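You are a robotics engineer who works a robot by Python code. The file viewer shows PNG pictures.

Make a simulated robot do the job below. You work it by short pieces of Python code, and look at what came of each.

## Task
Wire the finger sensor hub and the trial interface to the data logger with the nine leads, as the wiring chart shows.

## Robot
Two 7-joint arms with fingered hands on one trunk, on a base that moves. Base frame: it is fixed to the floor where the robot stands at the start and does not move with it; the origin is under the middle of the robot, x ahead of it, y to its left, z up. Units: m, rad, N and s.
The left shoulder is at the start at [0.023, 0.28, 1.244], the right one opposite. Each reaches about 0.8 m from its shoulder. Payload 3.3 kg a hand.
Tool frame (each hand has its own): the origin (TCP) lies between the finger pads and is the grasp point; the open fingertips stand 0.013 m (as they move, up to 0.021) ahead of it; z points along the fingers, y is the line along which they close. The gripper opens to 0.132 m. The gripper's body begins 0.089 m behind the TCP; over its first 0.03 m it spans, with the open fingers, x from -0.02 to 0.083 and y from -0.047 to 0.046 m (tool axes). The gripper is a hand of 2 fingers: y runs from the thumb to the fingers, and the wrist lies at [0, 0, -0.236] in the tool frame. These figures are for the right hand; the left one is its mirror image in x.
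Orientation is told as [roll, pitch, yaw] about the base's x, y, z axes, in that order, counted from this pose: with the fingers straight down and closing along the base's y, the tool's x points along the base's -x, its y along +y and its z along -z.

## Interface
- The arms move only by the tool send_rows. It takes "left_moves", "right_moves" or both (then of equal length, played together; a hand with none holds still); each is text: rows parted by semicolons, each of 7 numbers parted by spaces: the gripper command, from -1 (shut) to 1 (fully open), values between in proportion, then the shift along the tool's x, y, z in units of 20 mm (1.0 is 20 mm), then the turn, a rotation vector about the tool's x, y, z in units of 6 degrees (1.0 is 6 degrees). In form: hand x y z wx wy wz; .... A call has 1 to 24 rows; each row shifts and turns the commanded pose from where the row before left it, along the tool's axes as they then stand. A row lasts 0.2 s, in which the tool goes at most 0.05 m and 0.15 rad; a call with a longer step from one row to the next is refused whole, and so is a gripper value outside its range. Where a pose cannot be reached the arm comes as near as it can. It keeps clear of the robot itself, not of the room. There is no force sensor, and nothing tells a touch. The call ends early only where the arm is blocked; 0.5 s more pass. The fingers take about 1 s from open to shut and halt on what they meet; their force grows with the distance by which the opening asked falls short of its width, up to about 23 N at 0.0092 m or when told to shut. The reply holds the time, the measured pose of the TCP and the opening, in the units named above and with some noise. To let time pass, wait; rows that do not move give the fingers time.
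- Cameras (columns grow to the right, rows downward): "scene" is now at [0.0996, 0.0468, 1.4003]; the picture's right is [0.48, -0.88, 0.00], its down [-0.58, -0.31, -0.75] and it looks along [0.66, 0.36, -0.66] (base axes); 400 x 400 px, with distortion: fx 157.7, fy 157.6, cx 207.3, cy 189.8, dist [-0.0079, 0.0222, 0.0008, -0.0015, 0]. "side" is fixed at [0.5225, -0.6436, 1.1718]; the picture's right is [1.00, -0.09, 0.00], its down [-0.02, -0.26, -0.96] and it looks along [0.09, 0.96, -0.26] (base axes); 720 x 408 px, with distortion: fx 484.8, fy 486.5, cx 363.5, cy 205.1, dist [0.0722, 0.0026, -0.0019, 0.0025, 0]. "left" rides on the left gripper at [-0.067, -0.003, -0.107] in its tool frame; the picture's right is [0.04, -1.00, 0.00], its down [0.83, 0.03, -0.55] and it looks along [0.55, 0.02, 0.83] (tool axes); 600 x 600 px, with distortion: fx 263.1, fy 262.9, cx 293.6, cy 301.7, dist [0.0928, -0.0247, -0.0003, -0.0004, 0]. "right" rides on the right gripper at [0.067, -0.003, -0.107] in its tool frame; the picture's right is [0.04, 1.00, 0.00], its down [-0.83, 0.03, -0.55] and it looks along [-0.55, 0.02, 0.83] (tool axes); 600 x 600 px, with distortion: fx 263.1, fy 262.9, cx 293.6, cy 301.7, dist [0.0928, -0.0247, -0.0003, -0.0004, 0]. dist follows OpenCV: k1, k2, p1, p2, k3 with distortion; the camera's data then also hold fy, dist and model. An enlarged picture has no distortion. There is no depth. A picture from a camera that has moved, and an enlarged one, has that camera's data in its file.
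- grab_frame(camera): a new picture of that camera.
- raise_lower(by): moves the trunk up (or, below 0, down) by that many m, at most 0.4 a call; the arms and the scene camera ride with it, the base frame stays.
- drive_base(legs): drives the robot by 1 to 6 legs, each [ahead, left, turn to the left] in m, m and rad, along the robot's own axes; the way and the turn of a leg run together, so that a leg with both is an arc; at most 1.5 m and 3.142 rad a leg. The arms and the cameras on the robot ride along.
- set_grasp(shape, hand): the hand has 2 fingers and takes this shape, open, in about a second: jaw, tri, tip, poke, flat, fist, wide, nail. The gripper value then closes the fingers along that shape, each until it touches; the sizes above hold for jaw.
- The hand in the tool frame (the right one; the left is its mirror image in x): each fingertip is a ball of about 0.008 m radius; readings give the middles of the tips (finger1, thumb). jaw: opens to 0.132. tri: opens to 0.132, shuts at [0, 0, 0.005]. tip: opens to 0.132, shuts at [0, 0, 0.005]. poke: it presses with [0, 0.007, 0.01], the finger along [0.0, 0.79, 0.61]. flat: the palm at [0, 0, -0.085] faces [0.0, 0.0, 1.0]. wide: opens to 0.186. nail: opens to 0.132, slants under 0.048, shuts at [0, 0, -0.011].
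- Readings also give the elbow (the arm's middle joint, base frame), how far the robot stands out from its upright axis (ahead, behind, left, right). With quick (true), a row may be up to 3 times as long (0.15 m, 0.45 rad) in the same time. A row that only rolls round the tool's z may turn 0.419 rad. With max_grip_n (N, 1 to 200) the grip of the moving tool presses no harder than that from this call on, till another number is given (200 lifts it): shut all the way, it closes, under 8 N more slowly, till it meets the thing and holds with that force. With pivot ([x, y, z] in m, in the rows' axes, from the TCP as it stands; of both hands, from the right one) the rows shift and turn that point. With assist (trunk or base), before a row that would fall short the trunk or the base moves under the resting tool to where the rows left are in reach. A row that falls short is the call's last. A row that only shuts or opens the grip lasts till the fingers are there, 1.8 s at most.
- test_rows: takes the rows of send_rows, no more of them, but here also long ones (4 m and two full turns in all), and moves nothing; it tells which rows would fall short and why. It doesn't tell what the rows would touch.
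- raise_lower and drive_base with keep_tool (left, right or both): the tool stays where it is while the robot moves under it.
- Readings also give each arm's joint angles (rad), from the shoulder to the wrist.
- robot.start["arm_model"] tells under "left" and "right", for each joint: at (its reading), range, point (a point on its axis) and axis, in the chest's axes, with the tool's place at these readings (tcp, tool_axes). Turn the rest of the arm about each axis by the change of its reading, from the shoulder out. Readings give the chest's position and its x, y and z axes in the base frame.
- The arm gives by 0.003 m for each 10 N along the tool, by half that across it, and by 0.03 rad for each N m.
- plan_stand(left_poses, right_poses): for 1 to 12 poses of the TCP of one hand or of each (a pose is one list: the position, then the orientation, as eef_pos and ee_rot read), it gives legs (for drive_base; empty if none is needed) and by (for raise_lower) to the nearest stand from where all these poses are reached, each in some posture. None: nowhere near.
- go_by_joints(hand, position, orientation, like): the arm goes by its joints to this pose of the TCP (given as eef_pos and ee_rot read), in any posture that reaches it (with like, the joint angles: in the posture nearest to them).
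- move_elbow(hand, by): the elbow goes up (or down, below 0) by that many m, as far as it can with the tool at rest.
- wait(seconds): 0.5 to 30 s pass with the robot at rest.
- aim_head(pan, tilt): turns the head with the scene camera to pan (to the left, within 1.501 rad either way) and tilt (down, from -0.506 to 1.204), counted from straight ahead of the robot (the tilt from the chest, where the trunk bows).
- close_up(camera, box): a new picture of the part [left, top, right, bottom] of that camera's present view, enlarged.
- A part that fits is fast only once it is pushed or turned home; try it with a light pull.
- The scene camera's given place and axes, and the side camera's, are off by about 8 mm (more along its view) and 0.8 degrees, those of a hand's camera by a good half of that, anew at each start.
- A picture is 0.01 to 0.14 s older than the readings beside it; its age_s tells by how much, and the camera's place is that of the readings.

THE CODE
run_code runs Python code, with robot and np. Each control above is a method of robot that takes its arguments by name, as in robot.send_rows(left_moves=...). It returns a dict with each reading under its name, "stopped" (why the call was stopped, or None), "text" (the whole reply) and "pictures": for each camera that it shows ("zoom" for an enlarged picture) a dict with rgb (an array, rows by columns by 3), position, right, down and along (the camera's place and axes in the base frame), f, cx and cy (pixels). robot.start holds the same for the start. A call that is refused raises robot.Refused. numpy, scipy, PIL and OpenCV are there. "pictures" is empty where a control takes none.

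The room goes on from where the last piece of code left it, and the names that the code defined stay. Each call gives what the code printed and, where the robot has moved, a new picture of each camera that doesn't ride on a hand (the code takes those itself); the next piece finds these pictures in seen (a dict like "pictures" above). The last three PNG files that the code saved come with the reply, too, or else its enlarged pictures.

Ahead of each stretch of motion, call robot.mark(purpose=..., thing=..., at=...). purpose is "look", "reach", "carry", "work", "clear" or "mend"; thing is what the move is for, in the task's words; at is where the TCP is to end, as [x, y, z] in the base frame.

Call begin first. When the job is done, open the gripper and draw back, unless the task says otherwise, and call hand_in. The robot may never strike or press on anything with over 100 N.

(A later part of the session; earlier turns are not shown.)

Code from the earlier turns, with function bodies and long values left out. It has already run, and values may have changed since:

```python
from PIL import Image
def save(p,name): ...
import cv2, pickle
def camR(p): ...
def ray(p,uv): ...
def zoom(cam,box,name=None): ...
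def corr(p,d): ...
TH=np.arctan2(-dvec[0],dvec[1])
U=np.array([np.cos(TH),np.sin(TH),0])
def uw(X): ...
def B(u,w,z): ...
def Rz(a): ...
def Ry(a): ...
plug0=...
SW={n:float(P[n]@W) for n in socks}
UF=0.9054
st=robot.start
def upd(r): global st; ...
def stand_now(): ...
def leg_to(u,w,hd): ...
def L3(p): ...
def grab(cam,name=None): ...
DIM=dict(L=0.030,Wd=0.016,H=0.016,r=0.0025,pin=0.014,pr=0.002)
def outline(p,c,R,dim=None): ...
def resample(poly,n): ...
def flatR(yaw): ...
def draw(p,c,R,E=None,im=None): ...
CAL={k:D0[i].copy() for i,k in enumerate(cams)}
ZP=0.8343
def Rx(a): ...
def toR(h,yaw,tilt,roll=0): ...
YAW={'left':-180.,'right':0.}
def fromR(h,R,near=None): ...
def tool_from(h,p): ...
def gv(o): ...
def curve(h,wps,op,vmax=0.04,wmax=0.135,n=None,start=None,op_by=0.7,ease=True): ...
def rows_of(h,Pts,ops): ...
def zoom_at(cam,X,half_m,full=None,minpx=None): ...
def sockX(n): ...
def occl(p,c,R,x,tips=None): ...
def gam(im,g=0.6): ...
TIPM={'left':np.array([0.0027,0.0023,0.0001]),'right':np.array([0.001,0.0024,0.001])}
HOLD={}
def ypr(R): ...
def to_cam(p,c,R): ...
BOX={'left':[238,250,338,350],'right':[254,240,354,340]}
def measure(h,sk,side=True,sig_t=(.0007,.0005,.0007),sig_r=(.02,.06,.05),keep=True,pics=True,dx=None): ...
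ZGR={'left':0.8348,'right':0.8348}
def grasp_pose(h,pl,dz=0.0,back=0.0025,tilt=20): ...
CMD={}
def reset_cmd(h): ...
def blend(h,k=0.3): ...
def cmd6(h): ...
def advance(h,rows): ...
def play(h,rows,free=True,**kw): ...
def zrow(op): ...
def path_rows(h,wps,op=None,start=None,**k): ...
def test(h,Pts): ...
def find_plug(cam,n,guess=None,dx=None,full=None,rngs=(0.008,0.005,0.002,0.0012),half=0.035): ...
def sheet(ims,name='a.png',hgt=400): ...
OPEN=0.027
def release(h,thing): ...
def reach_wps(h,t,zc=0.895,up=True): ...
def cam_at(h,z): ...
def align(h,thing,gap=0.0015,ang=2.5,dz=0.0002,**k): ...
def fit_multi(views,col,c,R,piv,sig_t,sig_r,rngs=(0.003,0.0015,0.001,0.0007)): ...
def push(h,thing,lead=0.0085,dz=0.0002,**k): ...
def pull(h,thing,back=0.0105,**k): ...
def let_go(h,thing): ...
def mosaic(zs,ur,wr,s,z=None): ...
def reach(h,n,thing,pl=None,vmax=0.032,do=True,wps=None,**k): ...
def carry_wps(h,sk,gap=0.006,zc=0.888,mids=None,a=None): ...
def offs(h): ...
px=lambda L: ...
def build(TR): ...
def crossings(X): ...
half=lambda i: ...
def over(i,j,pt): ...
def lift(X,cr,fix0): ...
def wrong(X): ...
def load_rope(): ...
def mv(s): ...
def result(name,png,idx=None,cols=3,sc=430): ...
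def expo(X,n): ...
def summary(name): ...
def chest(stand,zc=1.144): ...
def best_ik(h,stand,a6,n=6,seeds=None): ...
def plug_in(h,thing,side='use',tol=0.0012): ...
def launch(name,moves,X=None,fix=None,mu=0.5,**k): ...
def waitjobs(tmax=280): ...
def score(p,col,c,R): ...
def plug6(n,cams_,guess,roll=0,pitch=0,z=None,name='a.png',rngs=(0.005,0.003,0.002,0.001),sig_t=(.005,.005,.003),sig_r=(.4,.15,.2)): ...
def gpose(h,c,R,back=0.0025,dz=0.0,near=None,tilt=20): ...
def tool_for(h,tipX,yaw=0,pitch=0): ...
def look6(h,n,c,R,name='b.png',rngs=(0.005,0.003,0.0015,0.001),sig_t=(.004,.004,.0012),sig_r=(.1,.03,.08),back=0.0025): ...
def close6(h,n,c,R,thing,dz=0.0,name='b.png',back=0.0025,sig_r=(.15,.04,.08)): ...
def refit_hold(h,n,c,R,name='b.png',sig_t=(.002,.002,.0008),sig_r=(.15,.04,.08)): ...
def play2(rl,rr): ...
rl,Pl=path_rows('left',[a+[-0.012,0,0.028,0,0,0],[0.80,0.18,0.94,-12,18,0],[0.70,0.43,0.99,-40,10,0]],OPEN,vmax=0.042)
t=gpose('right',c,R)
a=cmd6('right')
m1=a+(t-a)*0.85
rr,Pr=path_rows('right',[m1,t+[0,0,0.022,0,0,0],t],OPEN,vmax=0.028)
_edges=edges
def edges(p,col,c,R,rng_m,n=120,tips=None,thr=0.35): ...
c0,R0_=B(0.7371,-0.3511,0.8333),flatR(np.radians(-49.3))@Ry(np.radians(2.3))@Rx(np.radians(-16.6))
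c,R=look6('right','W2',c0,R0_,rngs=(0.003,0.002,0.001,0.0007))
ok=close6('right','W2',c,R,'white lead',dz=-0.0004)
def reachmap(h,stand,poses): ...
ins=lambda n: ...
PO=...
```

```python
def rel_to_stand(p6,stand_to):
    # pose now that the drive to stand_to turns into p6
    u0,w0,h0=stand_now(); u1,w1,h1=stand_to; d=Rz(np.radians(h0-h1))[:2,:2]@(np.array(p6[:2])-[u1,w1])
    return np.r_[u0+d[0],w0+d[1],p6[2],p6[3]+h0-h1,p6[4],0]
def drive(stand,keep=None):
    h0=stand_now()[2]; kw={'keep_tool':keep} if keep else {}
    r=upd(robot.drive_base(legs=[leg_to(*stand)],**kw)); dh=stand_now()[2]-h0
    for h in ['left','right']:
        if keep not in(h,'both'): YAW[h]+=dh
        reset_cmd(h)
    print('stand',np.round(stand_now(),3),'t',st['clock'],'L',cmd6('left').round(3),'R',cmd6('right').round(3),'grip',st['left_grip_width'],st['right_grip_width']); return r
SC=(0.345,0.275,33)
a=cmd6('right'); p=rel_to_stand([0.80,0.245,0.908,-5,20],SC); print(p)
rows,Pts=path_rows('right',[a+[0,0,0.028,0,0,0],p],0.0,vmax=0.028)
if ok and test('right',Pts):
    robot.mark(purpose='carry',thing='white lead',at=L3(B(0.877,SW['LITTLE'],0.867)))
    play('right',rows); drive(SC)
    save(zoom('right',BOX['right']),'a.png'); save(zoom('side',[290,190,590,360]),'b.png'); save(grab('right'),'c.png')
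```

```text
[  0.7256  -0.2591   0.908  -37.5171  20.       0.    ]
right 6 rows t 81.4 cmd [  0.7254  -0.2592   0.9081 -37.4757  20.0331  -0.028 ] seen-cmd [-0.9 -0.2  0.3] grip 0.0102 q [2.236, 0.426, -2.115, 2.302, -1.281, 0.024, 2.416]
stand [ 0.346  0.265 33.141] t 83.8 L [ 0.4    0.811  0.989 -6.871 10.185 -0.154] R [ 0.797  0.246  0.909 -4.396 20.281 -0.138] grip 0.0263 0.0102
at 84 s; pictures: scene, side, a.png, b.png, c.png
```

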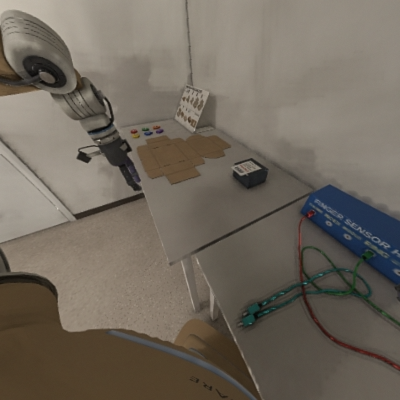

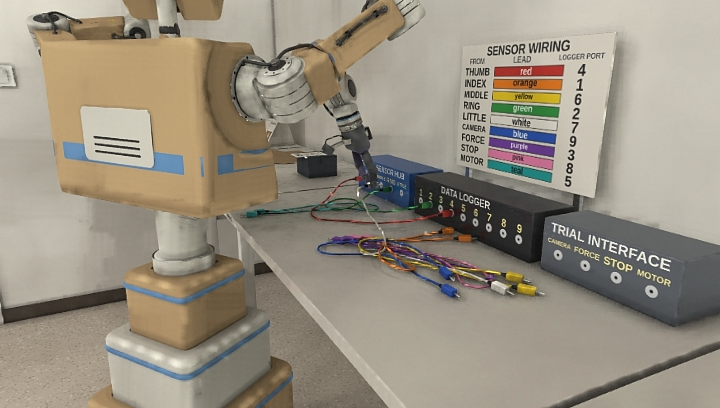

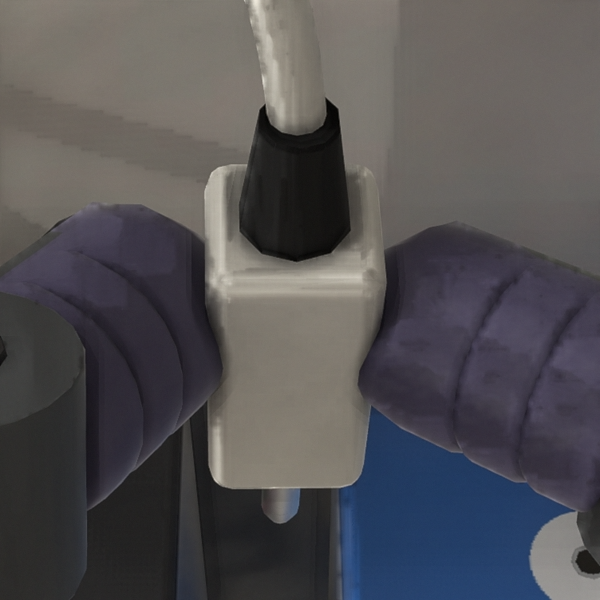

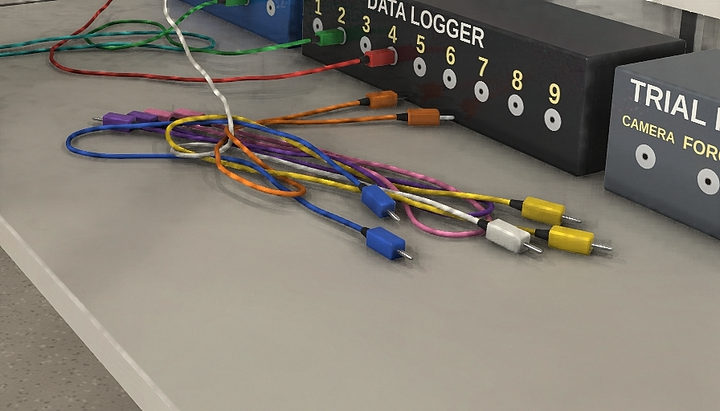

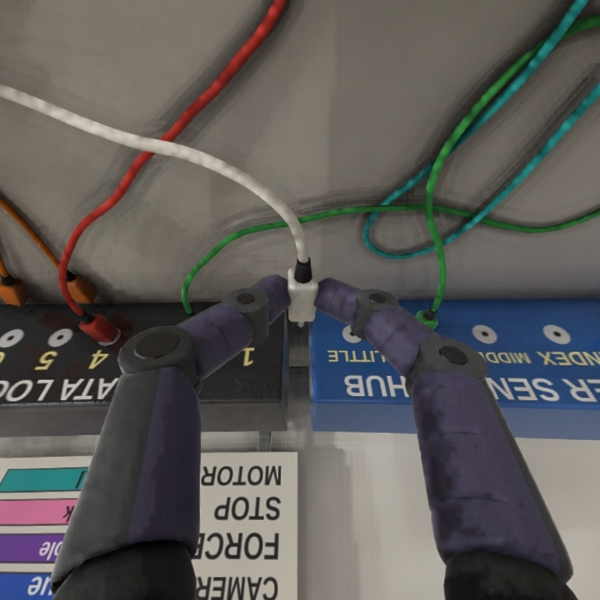

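```python
import inspect
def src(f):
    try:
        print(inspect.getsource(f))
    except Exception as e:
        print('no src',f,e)
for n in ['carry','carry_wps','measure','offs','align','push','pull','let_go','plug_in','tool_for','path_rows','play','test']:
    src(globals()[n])
print(cmd6('right'))
```

```text
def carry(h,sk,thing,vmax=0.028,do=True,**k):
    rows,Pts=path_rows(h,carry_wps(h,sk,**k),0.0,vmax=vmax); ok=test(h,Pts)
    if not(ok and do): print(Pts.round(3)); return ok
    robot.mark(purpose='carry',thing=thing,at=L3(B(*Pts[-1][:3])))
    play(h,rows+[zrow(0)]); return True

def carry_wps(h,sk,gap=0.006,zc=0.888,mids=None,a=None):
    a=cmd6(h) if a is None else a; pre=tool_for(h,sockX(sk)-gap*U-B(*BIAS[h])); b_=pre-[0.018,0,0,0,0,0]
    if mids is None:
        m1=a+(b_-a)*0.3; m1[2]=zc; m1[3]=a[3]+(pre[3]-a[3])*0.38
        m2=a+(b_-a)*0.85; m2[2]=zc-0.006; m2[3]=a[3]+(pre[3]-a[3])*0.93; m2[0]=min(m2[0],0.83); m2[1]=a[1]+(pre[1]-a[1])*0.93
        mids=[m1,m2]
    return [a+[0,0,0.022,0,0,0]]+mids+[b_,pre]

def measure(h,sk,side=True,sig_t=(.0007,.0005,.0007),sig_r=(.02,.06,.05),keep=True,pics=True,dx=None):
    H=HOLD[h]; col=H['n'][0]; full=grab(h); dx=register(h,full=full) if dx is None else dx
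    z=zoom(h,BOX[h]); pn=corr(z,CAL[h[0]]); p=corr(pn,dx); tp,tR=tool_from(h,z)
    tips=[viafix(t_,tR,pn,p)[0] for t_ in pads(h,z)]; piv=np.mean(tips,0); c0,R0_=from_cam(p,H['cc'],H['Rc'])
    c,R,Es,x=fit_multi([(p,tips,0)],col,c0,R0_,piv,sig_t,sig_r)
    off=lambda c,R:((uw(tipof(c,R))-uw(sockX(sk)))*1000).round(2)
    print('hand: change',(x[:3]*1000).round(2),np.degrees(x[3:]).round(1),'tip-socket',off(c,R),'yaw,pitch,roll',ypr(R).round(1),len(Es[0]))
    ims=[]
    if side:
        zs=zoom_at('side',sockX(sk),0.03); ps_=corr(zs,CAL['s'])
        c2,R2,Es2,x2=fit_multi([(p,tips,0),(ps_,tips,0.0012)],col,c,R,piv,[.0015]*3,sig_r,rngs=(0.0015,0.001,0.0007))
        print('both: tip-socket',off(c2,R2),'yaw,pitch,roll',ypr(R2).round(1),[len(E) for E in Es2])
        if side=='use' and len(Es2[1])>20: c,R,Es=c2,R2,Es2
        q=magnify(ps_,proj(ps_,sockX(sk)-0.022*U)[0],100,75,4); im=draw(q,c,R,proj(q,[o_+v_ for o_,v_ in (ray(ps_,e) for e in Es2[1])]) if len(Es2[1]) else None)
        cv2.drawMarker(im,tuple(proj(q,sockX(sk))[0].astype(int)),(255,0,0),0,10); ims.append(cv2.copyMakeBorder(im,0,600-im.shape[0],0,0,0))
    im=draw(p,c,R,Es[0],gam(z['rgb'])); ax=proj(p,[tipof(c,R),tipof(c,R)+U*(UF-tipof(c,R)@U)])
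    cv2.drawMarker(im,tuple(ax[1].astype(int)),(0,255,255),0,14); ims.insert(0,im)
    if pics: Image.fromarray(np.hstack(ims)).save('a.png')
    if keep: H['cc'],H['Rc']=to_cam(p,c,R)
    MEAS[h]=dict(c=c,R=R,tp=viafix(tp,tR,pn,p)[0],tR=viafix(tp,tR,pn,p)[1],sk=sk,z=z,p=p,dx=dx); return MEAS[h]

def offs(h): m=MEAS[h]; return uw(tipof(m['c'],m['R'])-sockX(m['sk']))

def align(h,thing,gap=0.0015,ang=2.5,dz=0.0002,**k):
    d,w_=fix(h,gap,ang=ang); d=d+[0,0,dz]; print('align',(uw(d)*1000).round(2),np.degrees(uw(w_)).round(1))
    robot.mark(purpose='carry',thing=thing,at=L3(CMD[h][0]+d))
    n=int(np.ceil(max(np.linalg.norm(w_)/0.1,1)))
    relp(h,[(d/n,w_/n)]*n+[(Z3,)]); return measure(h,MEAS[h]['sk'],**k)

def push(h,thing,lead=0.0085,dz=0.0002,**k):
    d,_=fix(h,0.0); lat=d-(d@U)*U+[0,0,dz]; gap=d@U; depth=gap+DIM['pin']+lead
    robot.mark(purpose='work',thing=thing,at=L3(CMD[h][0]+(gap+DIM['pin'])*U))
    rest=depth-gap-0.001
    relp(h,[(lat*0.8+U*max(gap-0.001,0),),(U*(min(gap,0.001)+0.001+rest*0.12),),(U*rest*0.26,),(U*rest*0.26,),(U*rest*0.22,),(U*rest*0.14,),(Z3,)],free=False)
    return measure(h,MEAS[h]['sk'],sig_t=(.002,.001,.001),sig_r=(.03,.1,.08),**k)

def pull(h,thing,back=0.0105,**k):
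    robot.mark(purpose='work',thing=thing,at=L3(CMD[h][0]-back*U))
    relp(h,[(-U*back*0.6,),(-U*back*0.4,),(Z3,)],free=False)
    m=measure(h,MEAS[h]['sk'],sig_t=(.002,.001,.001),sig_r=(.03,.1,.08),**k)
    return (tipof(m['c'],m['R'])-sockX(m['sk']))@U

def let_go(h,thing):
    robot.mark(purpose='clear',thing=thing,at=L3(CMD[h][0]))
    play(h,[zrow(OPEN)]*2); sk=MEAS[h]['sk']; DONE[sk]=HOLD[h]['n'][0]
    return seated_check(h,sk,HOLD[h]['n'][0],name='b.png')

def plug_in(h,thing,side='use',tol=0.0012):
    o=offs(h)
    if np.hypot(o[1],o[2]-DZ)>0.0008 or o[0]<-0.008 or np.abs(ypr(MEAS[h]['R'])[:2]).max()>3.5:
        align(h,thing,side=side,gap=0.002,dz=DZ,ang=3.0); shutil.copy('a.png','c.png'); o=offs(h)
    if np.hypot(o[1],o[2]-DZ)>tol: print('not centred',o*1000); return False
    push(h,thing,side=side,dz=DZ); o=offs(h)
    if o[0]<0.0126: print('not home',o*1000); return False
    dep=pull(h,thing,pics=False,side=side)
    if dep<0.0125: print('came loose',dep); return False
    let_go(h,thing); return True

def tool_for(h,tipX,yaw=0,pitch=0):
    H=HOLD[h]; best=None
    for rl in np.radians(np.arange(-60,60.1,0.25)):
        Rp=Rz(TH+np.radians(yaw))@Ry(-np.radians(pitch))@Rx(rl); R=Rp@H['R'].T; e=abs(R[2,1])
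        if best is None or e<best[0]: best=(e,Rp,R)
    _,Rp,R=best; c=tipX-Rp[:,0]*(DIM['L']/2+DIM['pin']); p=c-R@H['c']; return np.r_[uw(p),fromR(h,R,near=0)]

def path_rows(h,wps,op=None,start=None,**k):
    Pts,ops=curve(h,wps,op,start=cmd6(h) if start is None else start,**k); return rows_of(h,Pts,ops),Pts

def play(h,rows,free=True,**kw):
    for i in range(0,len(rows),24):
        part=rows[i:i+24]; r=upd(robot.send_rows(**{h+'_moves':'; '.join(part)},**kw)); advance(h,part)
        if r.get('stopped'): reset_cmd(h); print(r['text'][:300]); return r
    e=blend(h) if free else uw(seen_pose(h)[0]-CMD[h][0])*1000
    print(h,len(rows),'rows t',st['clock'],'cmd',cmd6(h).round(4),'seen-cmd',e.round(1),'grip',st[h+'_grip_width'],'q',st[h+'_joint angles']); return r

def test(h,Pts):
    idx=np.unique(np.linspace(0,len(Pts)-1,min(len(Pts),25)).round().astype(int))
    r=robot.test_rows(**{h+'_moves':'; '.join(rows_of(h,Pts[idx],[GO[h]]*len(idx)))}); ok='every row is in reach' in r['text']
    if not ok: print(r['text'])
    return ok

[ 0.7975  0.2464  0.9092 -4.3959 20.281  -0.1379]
at 84 s; pictures: none, as the robot has not moved
```

```python
pr=grab('right'); ps=grab('side')
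Image.fromarray(gam(pr['rgb'])).save('a.png')
z=zoom('side',[200,120,720,408]); save(z,'b.png')
```

```text
at 84 s; pictures: a.png, b.png
```

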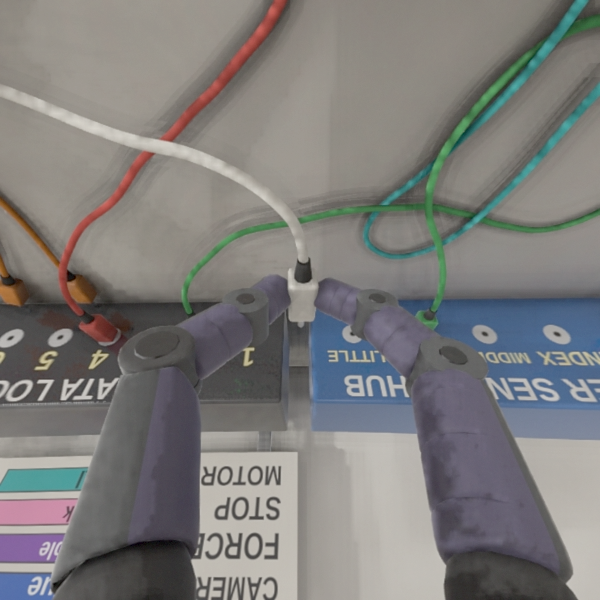

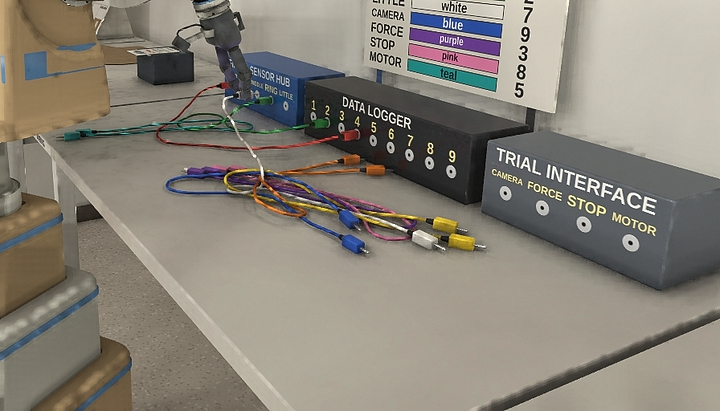

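```python
h='right'; a=cmd6(h); pre=tool_for(h,sockX('LITTLE')-0.006*U); b_=pre-[0.018,0,0,0,0,0]
m=a+(b_-a)*0.55; m[1]=a[1]+(pre[1]-a[1])*0.75; m[2]=a[2]+(pre[2]-a[2])*0.6
rows,Pts=path_rows(h,[m,b_,pre],0.0,vmax=0.024); print(Pts.round(4)); ok=test(h,Pts)
if ok:
    robot.mark(purpose='carry',thing='white lead',at=L3(B(*pre[:3])))
    play(h,rows+[zrow(0)]); measure(h,'LITTLE',side='use'); Image.fromarray(gam(grab(h)['rgb'])).save('b.png')
```

```text
[[ 0.7975  0.2464  0.9092 -4.3959 20.281  -0.1379]
 [ 0.804   0.2547  0.9038 -3.8582 20.4562 -0.1089]
 [ 0.8173  0.2684  0.8936 -2.7689 20.8112 -0.0503]
 [ 0.8326  0.279   0.8828 -1.5035 21.2235  0.0178]
 [ 0.8485  0.2869  0.8705  0.1376 21.7583  0.1062]
 [ 0.8692  0.2888  0.8669  0.633  21.9197  0.1328]
 [ 0.8767  0.2888  0.8669  0.633  21.9197  0.1328]]
right 7 rows t 85.4 cmd [ 0.8769  0.2884  0.8669  0.6315 21.8596  0.1329] seen-cmd [ 0.5 -1.4 -0.1] grip 0.0097 q [2.058, 0.415, -2.201, 1.897, -1.182, -0.099, 1.983]
rings [('MIDDLE', 72), ('LITTLE', 53), ('1', 61), ('2', 36)] corr [-2.61 -0.37 -1.51 -0.01 -0.75 -1.52  0.04] rms 0.063
hand: change [ 0.32 -0.41 -0.27] [ 1.  -1.2  2.4] tip-socket [-6.59 -2.27  1.13] yaw,pitch,roll [ 2.6  0.9 -3.5] 78
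both: tip-socket [-5.95 -2.26  0.43] yaw,pitch,roll [ 2.5 -0.1 -3.5] [77, 77]
at 86 s; pictures: scene, side, a.png, b.png
```

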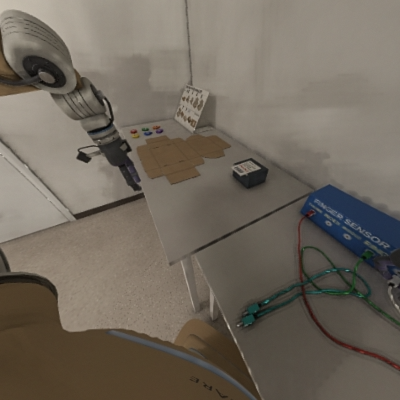

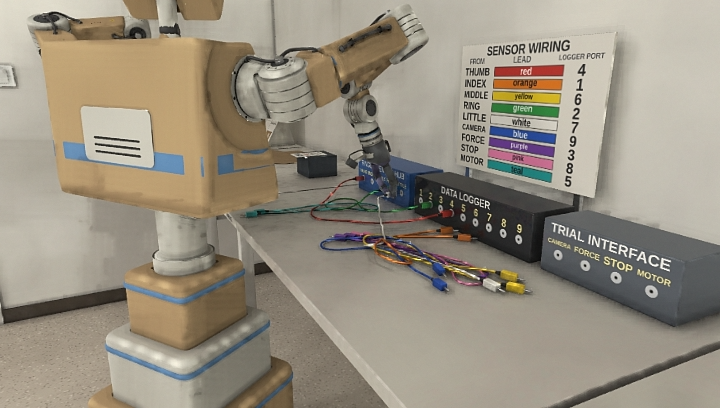

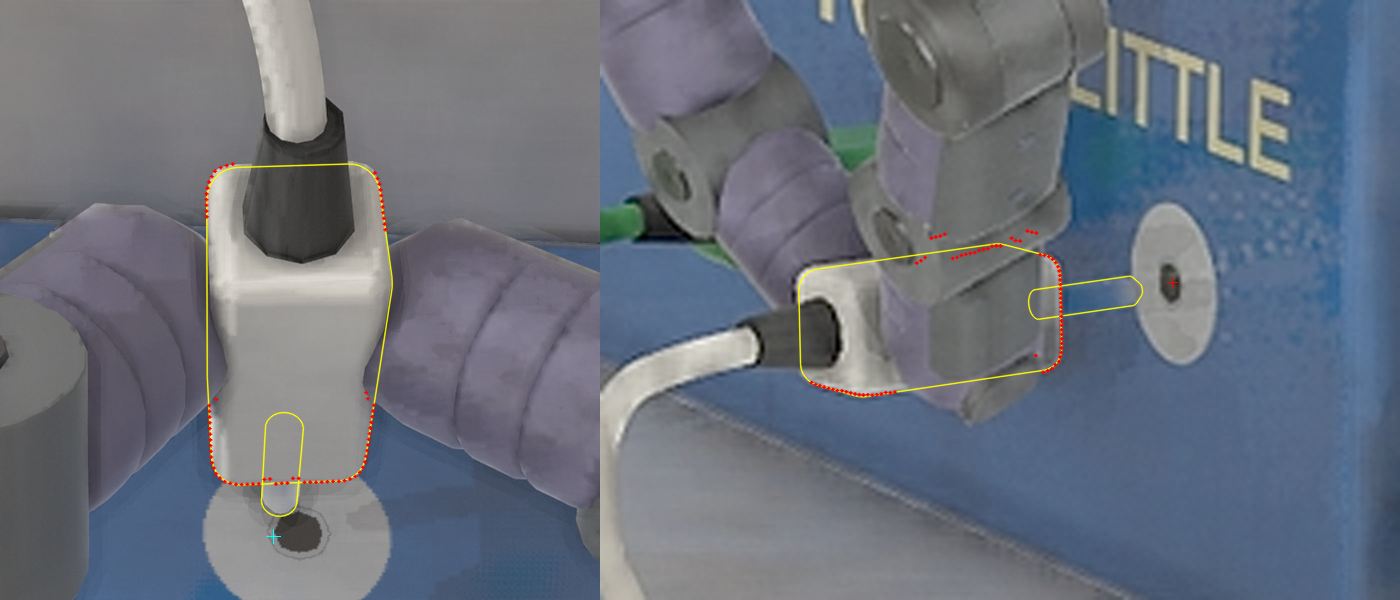

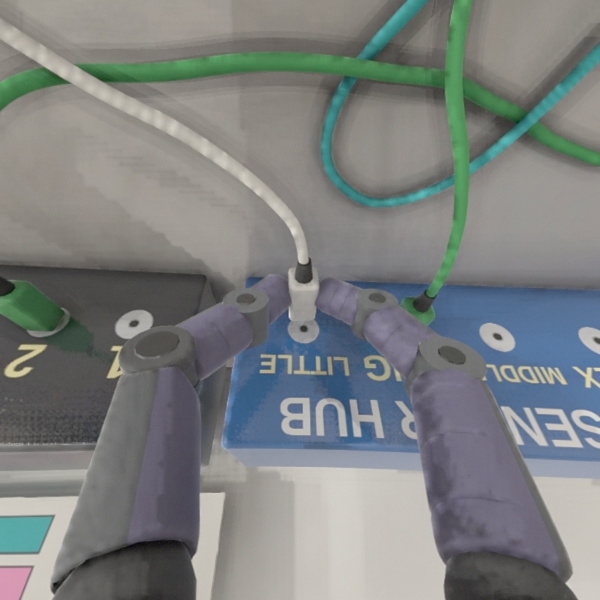

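```python
ok=plug_in('right','white lead'); print(ok)
```

```text
align [3.95 2.26 0.07] [ 0.  0. -0.]
right 2 rows t 86.2 cmd [ 0.8807  0.2906  0.8669  0.6342 21.7881  0.115 ] seen-cmd [-0.3 -0.3 -0.4] grip 0.0097 q [2.054, 0.41, -2.201, 1.874, -1.178, -0.094, 1.963]
rings [('MIDDLE', 72), ('LITTLE', 51), ('1', 72), ('2', 36)] corr [-3.06  0.59 -1.09 -1.21  0.55 -0.03  0.04] rms 0.06
hand: change [-0.33 -0.01 -0.1 ] [ 0.3 -1.2  0.2] tip-socket [-2.36  0.24  1.22] yaw,pitch,roll [ 2.7  1.  -3.2] 77
both: tip-socket [-2.08  0.23  0.66] yaw,pitch,roll [ 2.6 -0.1 -3.4] [76, 80]
right 7 rows t 89.1 cmd [ 0.9047  0.2915  0.8667  0.6342 21.7881  0.115 ] seen-cmd [-6.4 -0.9 -0.5] grip 0.0106 q [2.016, 0.438, -2.178, 1.773, -1.18, -0.08, 1.85]
rings [('MIDDLE', 72), ('1', 72)] corr [-1.42  0.49 -0.62 -1.04 -0.35 -0.94  0.04] rms 0.06
hand: change [-2.15  0.33  0.49] [ 0.3 -1.7 -2.5] tip-socket [13.5   0.21  0.73] yaw,pitch,roll [ 0.4  1.2 -3.1] 80
both: tip-socket [13.3   0.21  0.66] yaw,pitch,roll [ 0.4  0.6 -3.1] [81, 62]
right 3 rows t 89.8 cmd [ 0.8942  0.2915  0.8667  0.6342 21.7881  0.115 ] seen-cmd [ 3.3 -1.  -0.7] grip 0.0107 q [2.019, 0.435, -2.171, 1.806, -1.196, -0.101, 1.888]
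rings [('MIDDLE', 72), ('1', 72)] corr [-1.12 -0.37 -0.8   0.15 -0.62 -1.25  0.03] rms 0.06
hand: change [ 1.   -0.04  0.02] [-0.   0.6  0.3] tip-socket [13.12  0.19  0.77] yaw,pitch,roll [ 0.5  0.6 -3. ] 79
both: tip-socket [13.07  0.18  0.77] yaw,pitch,roll [ 0.5  0.6 -3.1] [79, 71]
right 2 rows t 91.0 cmd [ 0.894   0.2913  0.8667  0.6544 21.7475  0.1394] seen-cmd [-0.5 -0.8  0.1] grip 0.0273 q [2.021, 0.433, -2.168, 1.812, -1.199, -0.099, 1.894]
seated LITTLE centre-socket [-14.6   -0.21   0.52] ypr [ 1.   0.4 -3. ] 136
True
at 91 s; pictures: scene, side, c.png, a.png, b.png
```

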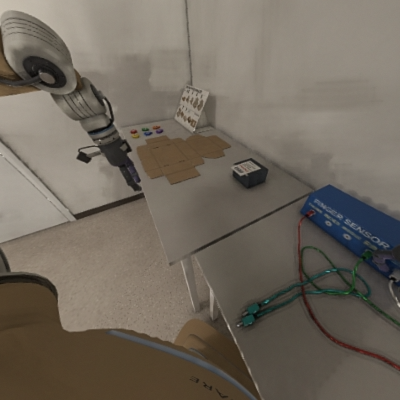

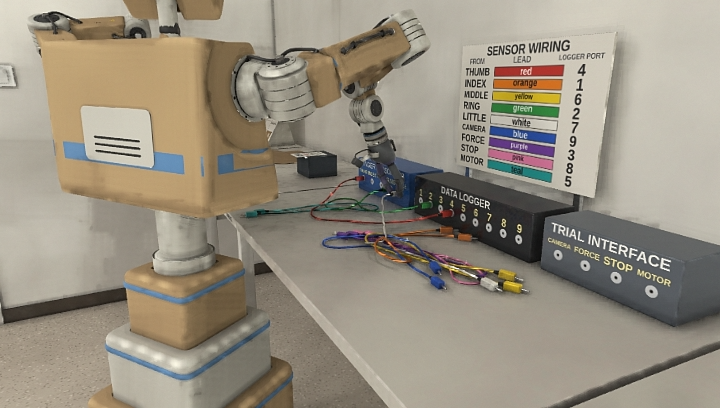

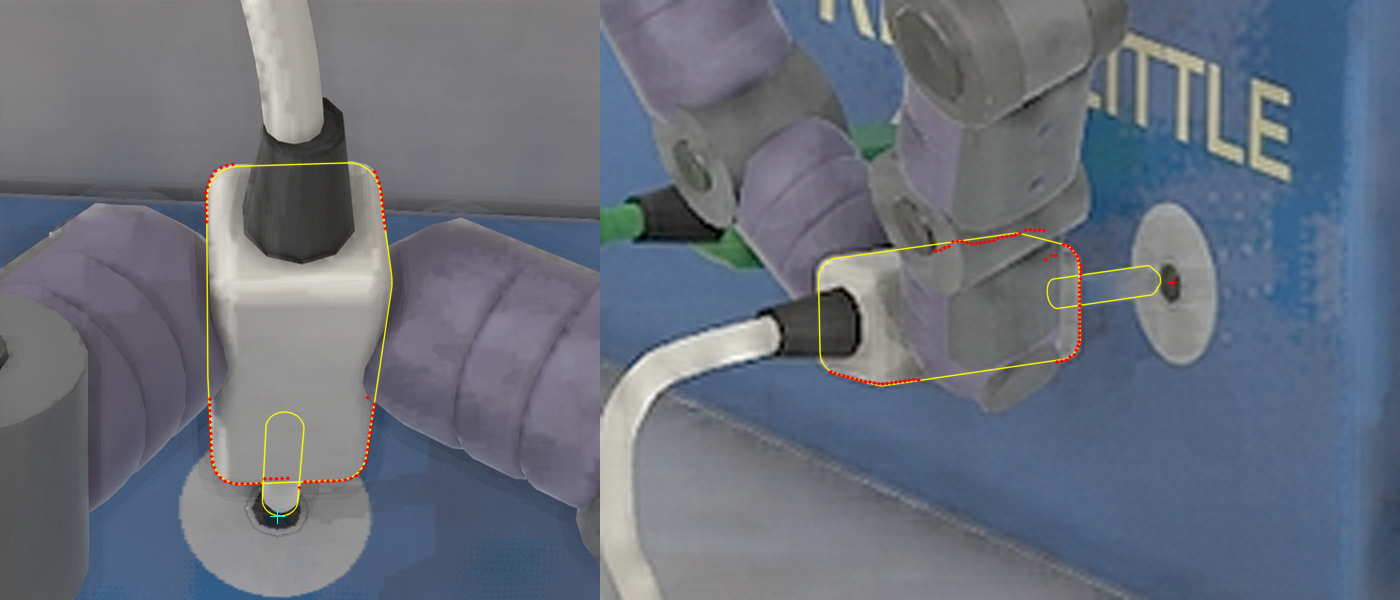

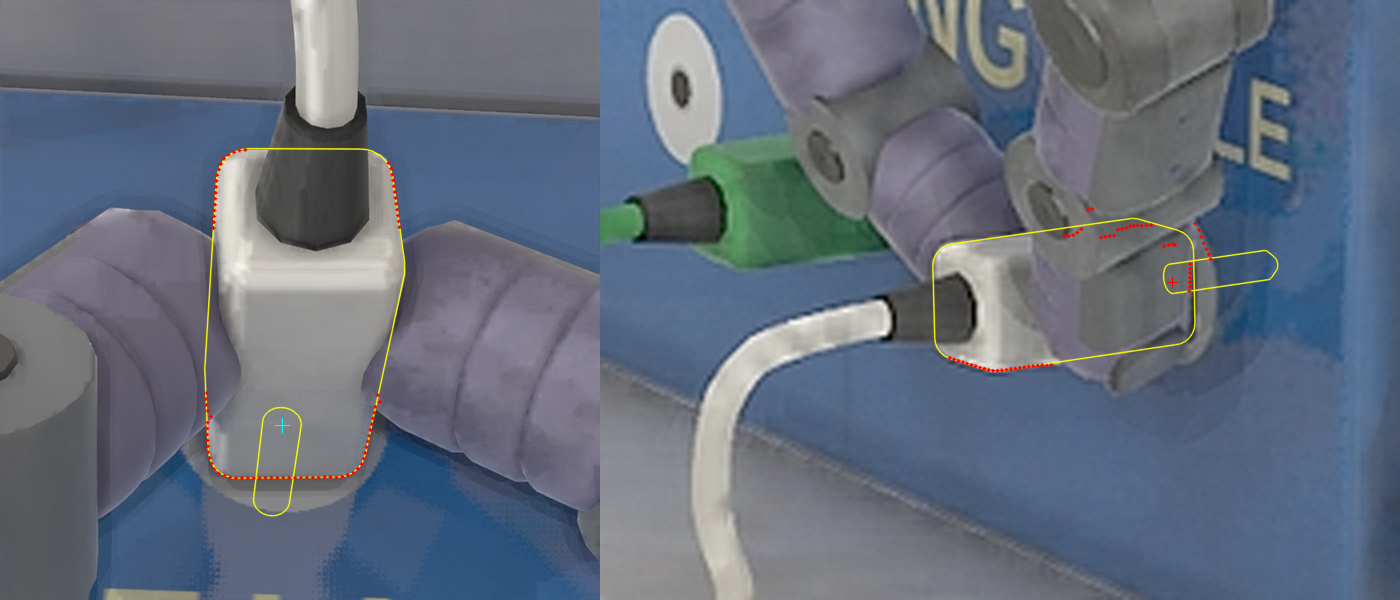

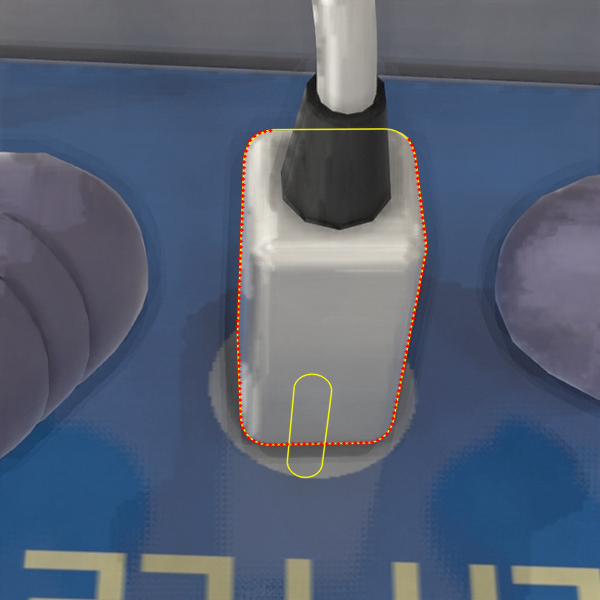

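```python
def side_views():
    zs=[zoom('side',b) for b in ([310,200,430,300],[400,200,520,300],[440,230,560,330],[310,240,430,330])]
    return zs
zs=side_views()
z=zoom('side',[310,200,550,320]); Image.fromarray(gam(z['rgb'],0.8)).resize((1440,int(1440*z['rgb'].shape[0]/z['rgb'].shape[1])),Image.LANCZOS).save('a.png')
im=mosaic([corr(z,CAL['s'])]+[corr(q,CAL['s']) for q in zs],(0.55,0.93),(0.25,-0.33),2400); Image.fromarray(im).save('b.png')
```

```text
at 91 s; pictures: a.png, b.png
```

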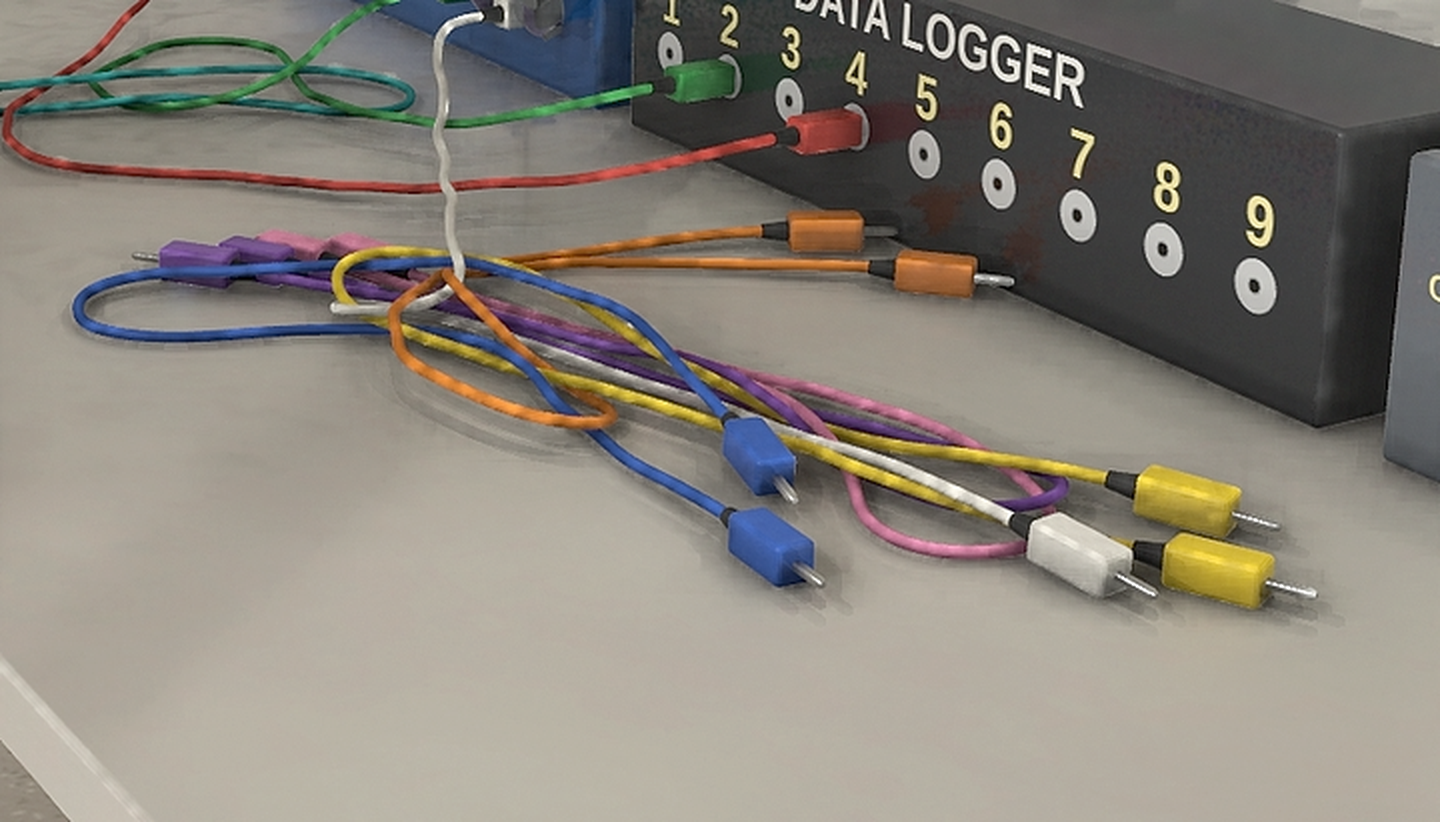

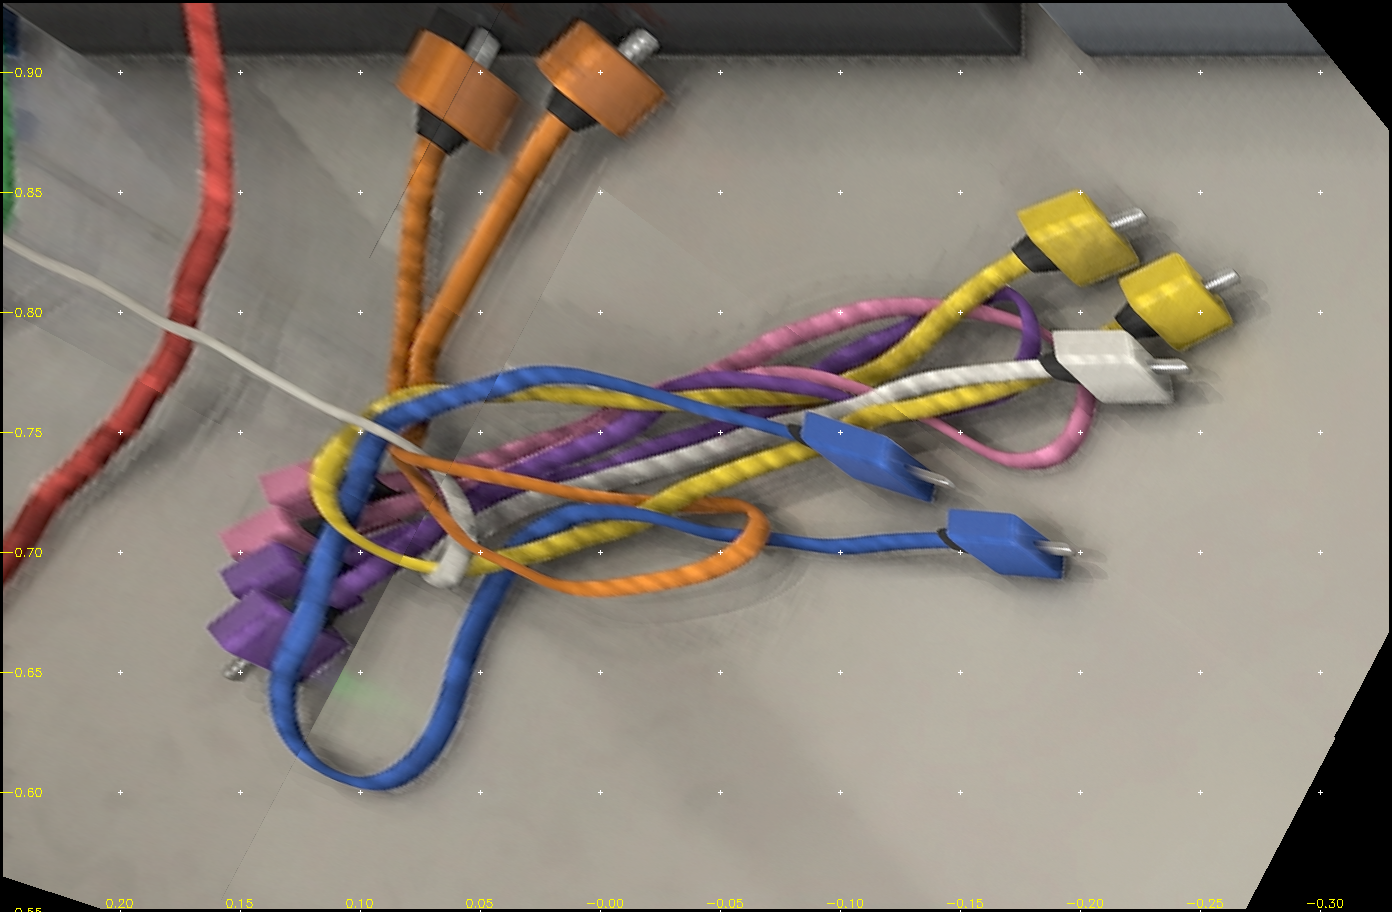

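```python
z=zoom('side',[355,228,425,278]); Image.fromarray(gam(z['rgb'],0.8)).resize((1400,1000),Image.LANCZOS).save('a.png')
r1=find_plug('side','O1',guess=(0.889,-0.002,-33)); r2=find_plug('side','O2',guess=(0.888,0.052,-20))
sheet([r1[1],r2[1]],'b.png')
Image.fromarray(gam(grab('right')['rgb'])).save('c.png')
```

```text
side O1 [  0.8928  -0.0056 -45.7565] moved [  3.8  -3.6 -12.8] 112 0.03
side O2 [  0.8875   0.0533 -28.4888] moved [-0.5  1.3 -8.5] 105 0.09
at 91 s; pictures: a.png, b.png, c.png
```

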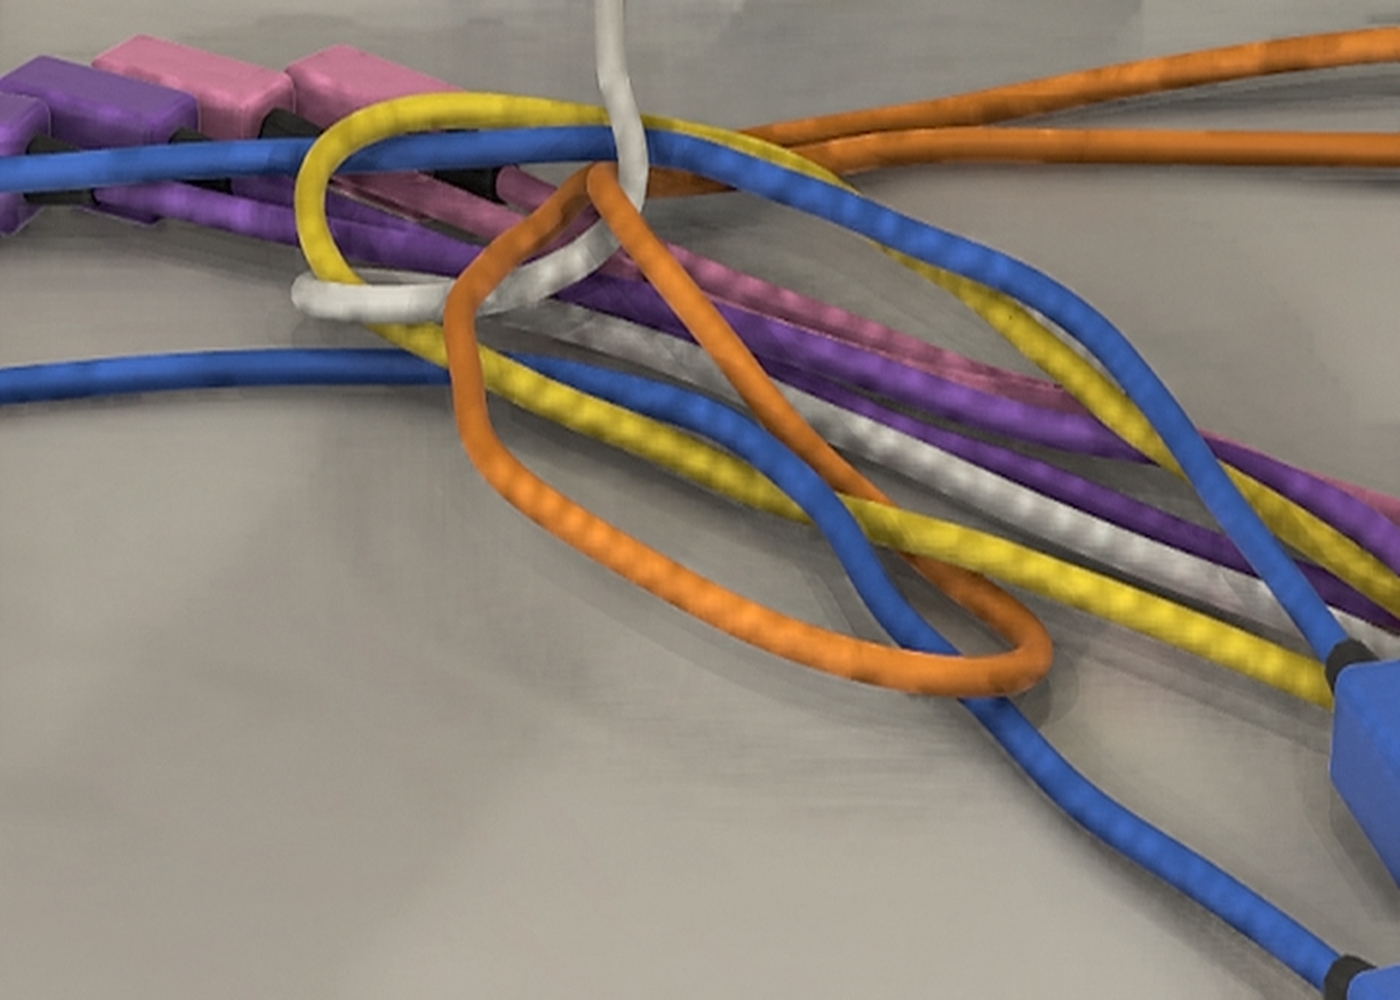

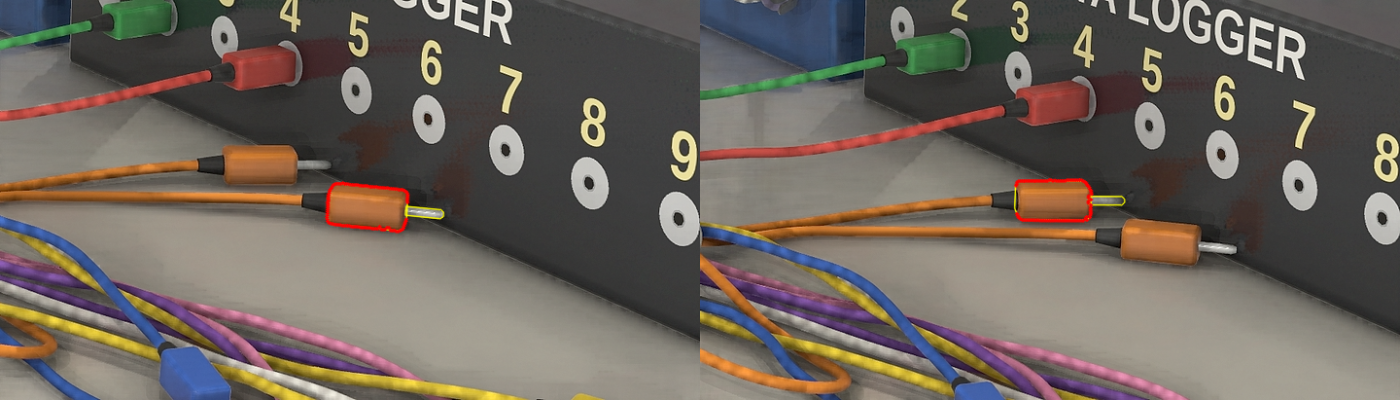

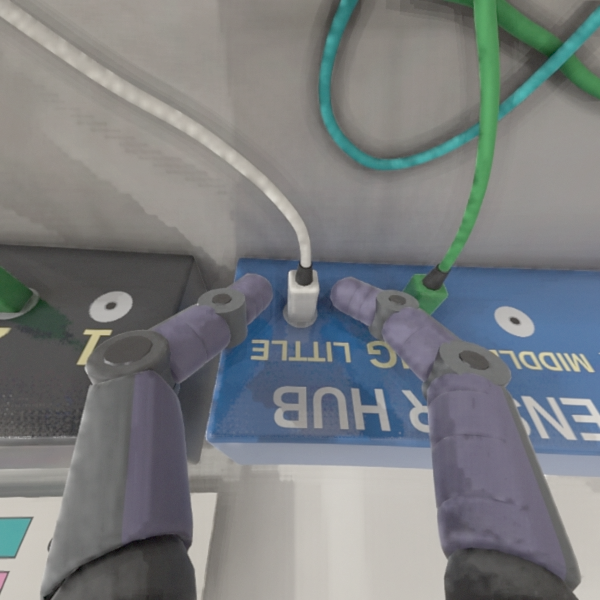

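```python
full=grab('right'); p=corr(full,CAL['r']); tp,tR=tool_from('right',full)
def onx(p,uv,x):
    o,v=ray(p,uv); o=tR.T@(o-tp); v=tR.T@v; return o+v*(x-o[0])/v[0]
for nm,uv,x in [('tipL',(252,293),0),('j3L',(221,300),0.009),('j2L',(125,350),0.011),('tipR',(350,296),0),('j3R',(397,300),0.009),('j2R',(470,357),0.011),('outL',(87,365),0.009),('outR',(510,375),0.009),('baseLo',(50,555),0.011),('baseLi',(195,540),0.0),('baseRo',(578,570),0.011),('baseRi',(440,555),0.0),('j3Lout',(197,302),0.009),('j3Rout',(418,300),0.009)]:
    print(nm,(onx(p,uv,x)*1000).round(1))
print(TIPM,ZGR,st['right_fingertips'])
z=zoom('side',[330,120,430,215]); Image.fromarray(gam(z['rgb'],0.8)).resize((1000,950),Image.LANCZOS).save('a.png')
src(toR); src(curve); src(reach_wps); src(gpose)
```

```text
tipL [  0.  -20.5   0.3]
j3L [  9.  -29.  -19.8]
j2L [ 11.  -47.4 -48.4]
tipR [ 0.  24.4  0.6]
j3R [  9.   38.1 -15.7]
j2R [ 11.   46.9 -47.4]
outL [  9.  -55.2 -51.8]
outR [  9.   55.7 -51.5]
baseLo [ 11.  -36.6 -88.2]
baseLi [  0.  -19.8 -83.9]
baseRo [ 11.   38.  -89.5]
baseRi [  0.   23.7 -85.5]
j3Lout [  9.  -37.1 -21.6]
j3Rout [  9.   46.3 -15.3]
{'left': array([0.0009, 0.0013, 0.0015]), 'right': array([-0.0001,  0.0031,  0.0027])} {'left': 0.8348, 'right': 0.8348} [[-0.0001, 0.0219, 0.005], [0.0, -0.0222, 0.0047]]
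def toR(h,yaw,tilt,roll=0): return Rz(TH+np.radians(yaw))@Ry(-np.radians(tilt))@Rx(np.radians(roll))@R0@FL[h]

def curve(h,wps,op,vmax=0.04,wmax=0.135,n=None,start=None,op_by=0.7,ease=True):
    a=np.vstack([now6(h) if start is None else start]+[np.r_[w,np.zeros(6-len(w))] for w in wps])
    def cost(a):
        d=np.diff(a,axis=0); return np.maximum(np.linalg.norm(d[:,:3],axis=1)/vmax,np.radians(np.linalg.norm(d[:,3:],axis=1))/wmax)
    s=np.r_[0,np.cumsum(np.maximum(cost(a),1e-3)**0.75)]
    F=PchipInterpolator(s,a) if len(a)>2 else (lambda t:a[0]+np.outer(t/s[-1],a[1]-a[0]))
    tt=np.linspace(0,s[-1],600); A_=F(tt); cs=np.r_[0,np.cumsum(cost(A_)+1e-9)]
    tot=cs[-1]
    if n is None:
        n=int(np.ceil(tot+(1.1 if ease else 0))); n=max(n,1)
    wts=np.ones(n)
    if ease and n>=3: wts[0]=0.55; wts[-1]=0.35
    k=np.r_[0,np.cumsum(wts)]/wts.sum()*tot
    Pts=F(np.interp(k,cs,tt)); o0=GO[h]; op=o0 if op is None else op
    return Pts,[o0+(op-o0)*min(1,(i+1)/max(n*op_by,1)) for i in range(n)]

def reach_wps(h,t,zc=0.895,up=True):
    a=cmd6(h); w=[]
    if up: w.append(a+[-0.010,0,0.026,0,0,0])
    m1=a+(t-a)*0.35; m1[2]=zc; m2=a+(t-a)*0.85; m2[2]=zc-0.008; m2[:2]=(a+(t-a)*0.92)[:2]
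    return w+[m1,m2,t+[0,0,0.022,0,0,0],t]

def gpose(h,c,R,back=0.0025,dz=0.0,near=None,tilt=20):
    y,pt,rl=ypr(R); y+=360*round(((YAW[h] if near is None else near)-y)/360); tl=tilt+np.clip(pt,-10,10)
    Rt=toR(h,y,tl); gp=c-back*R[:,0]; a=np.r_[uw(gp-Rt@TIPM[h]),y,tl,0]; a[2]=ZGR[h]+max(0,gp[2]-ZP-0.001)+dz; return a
at 91 s; pictures: a.png
```

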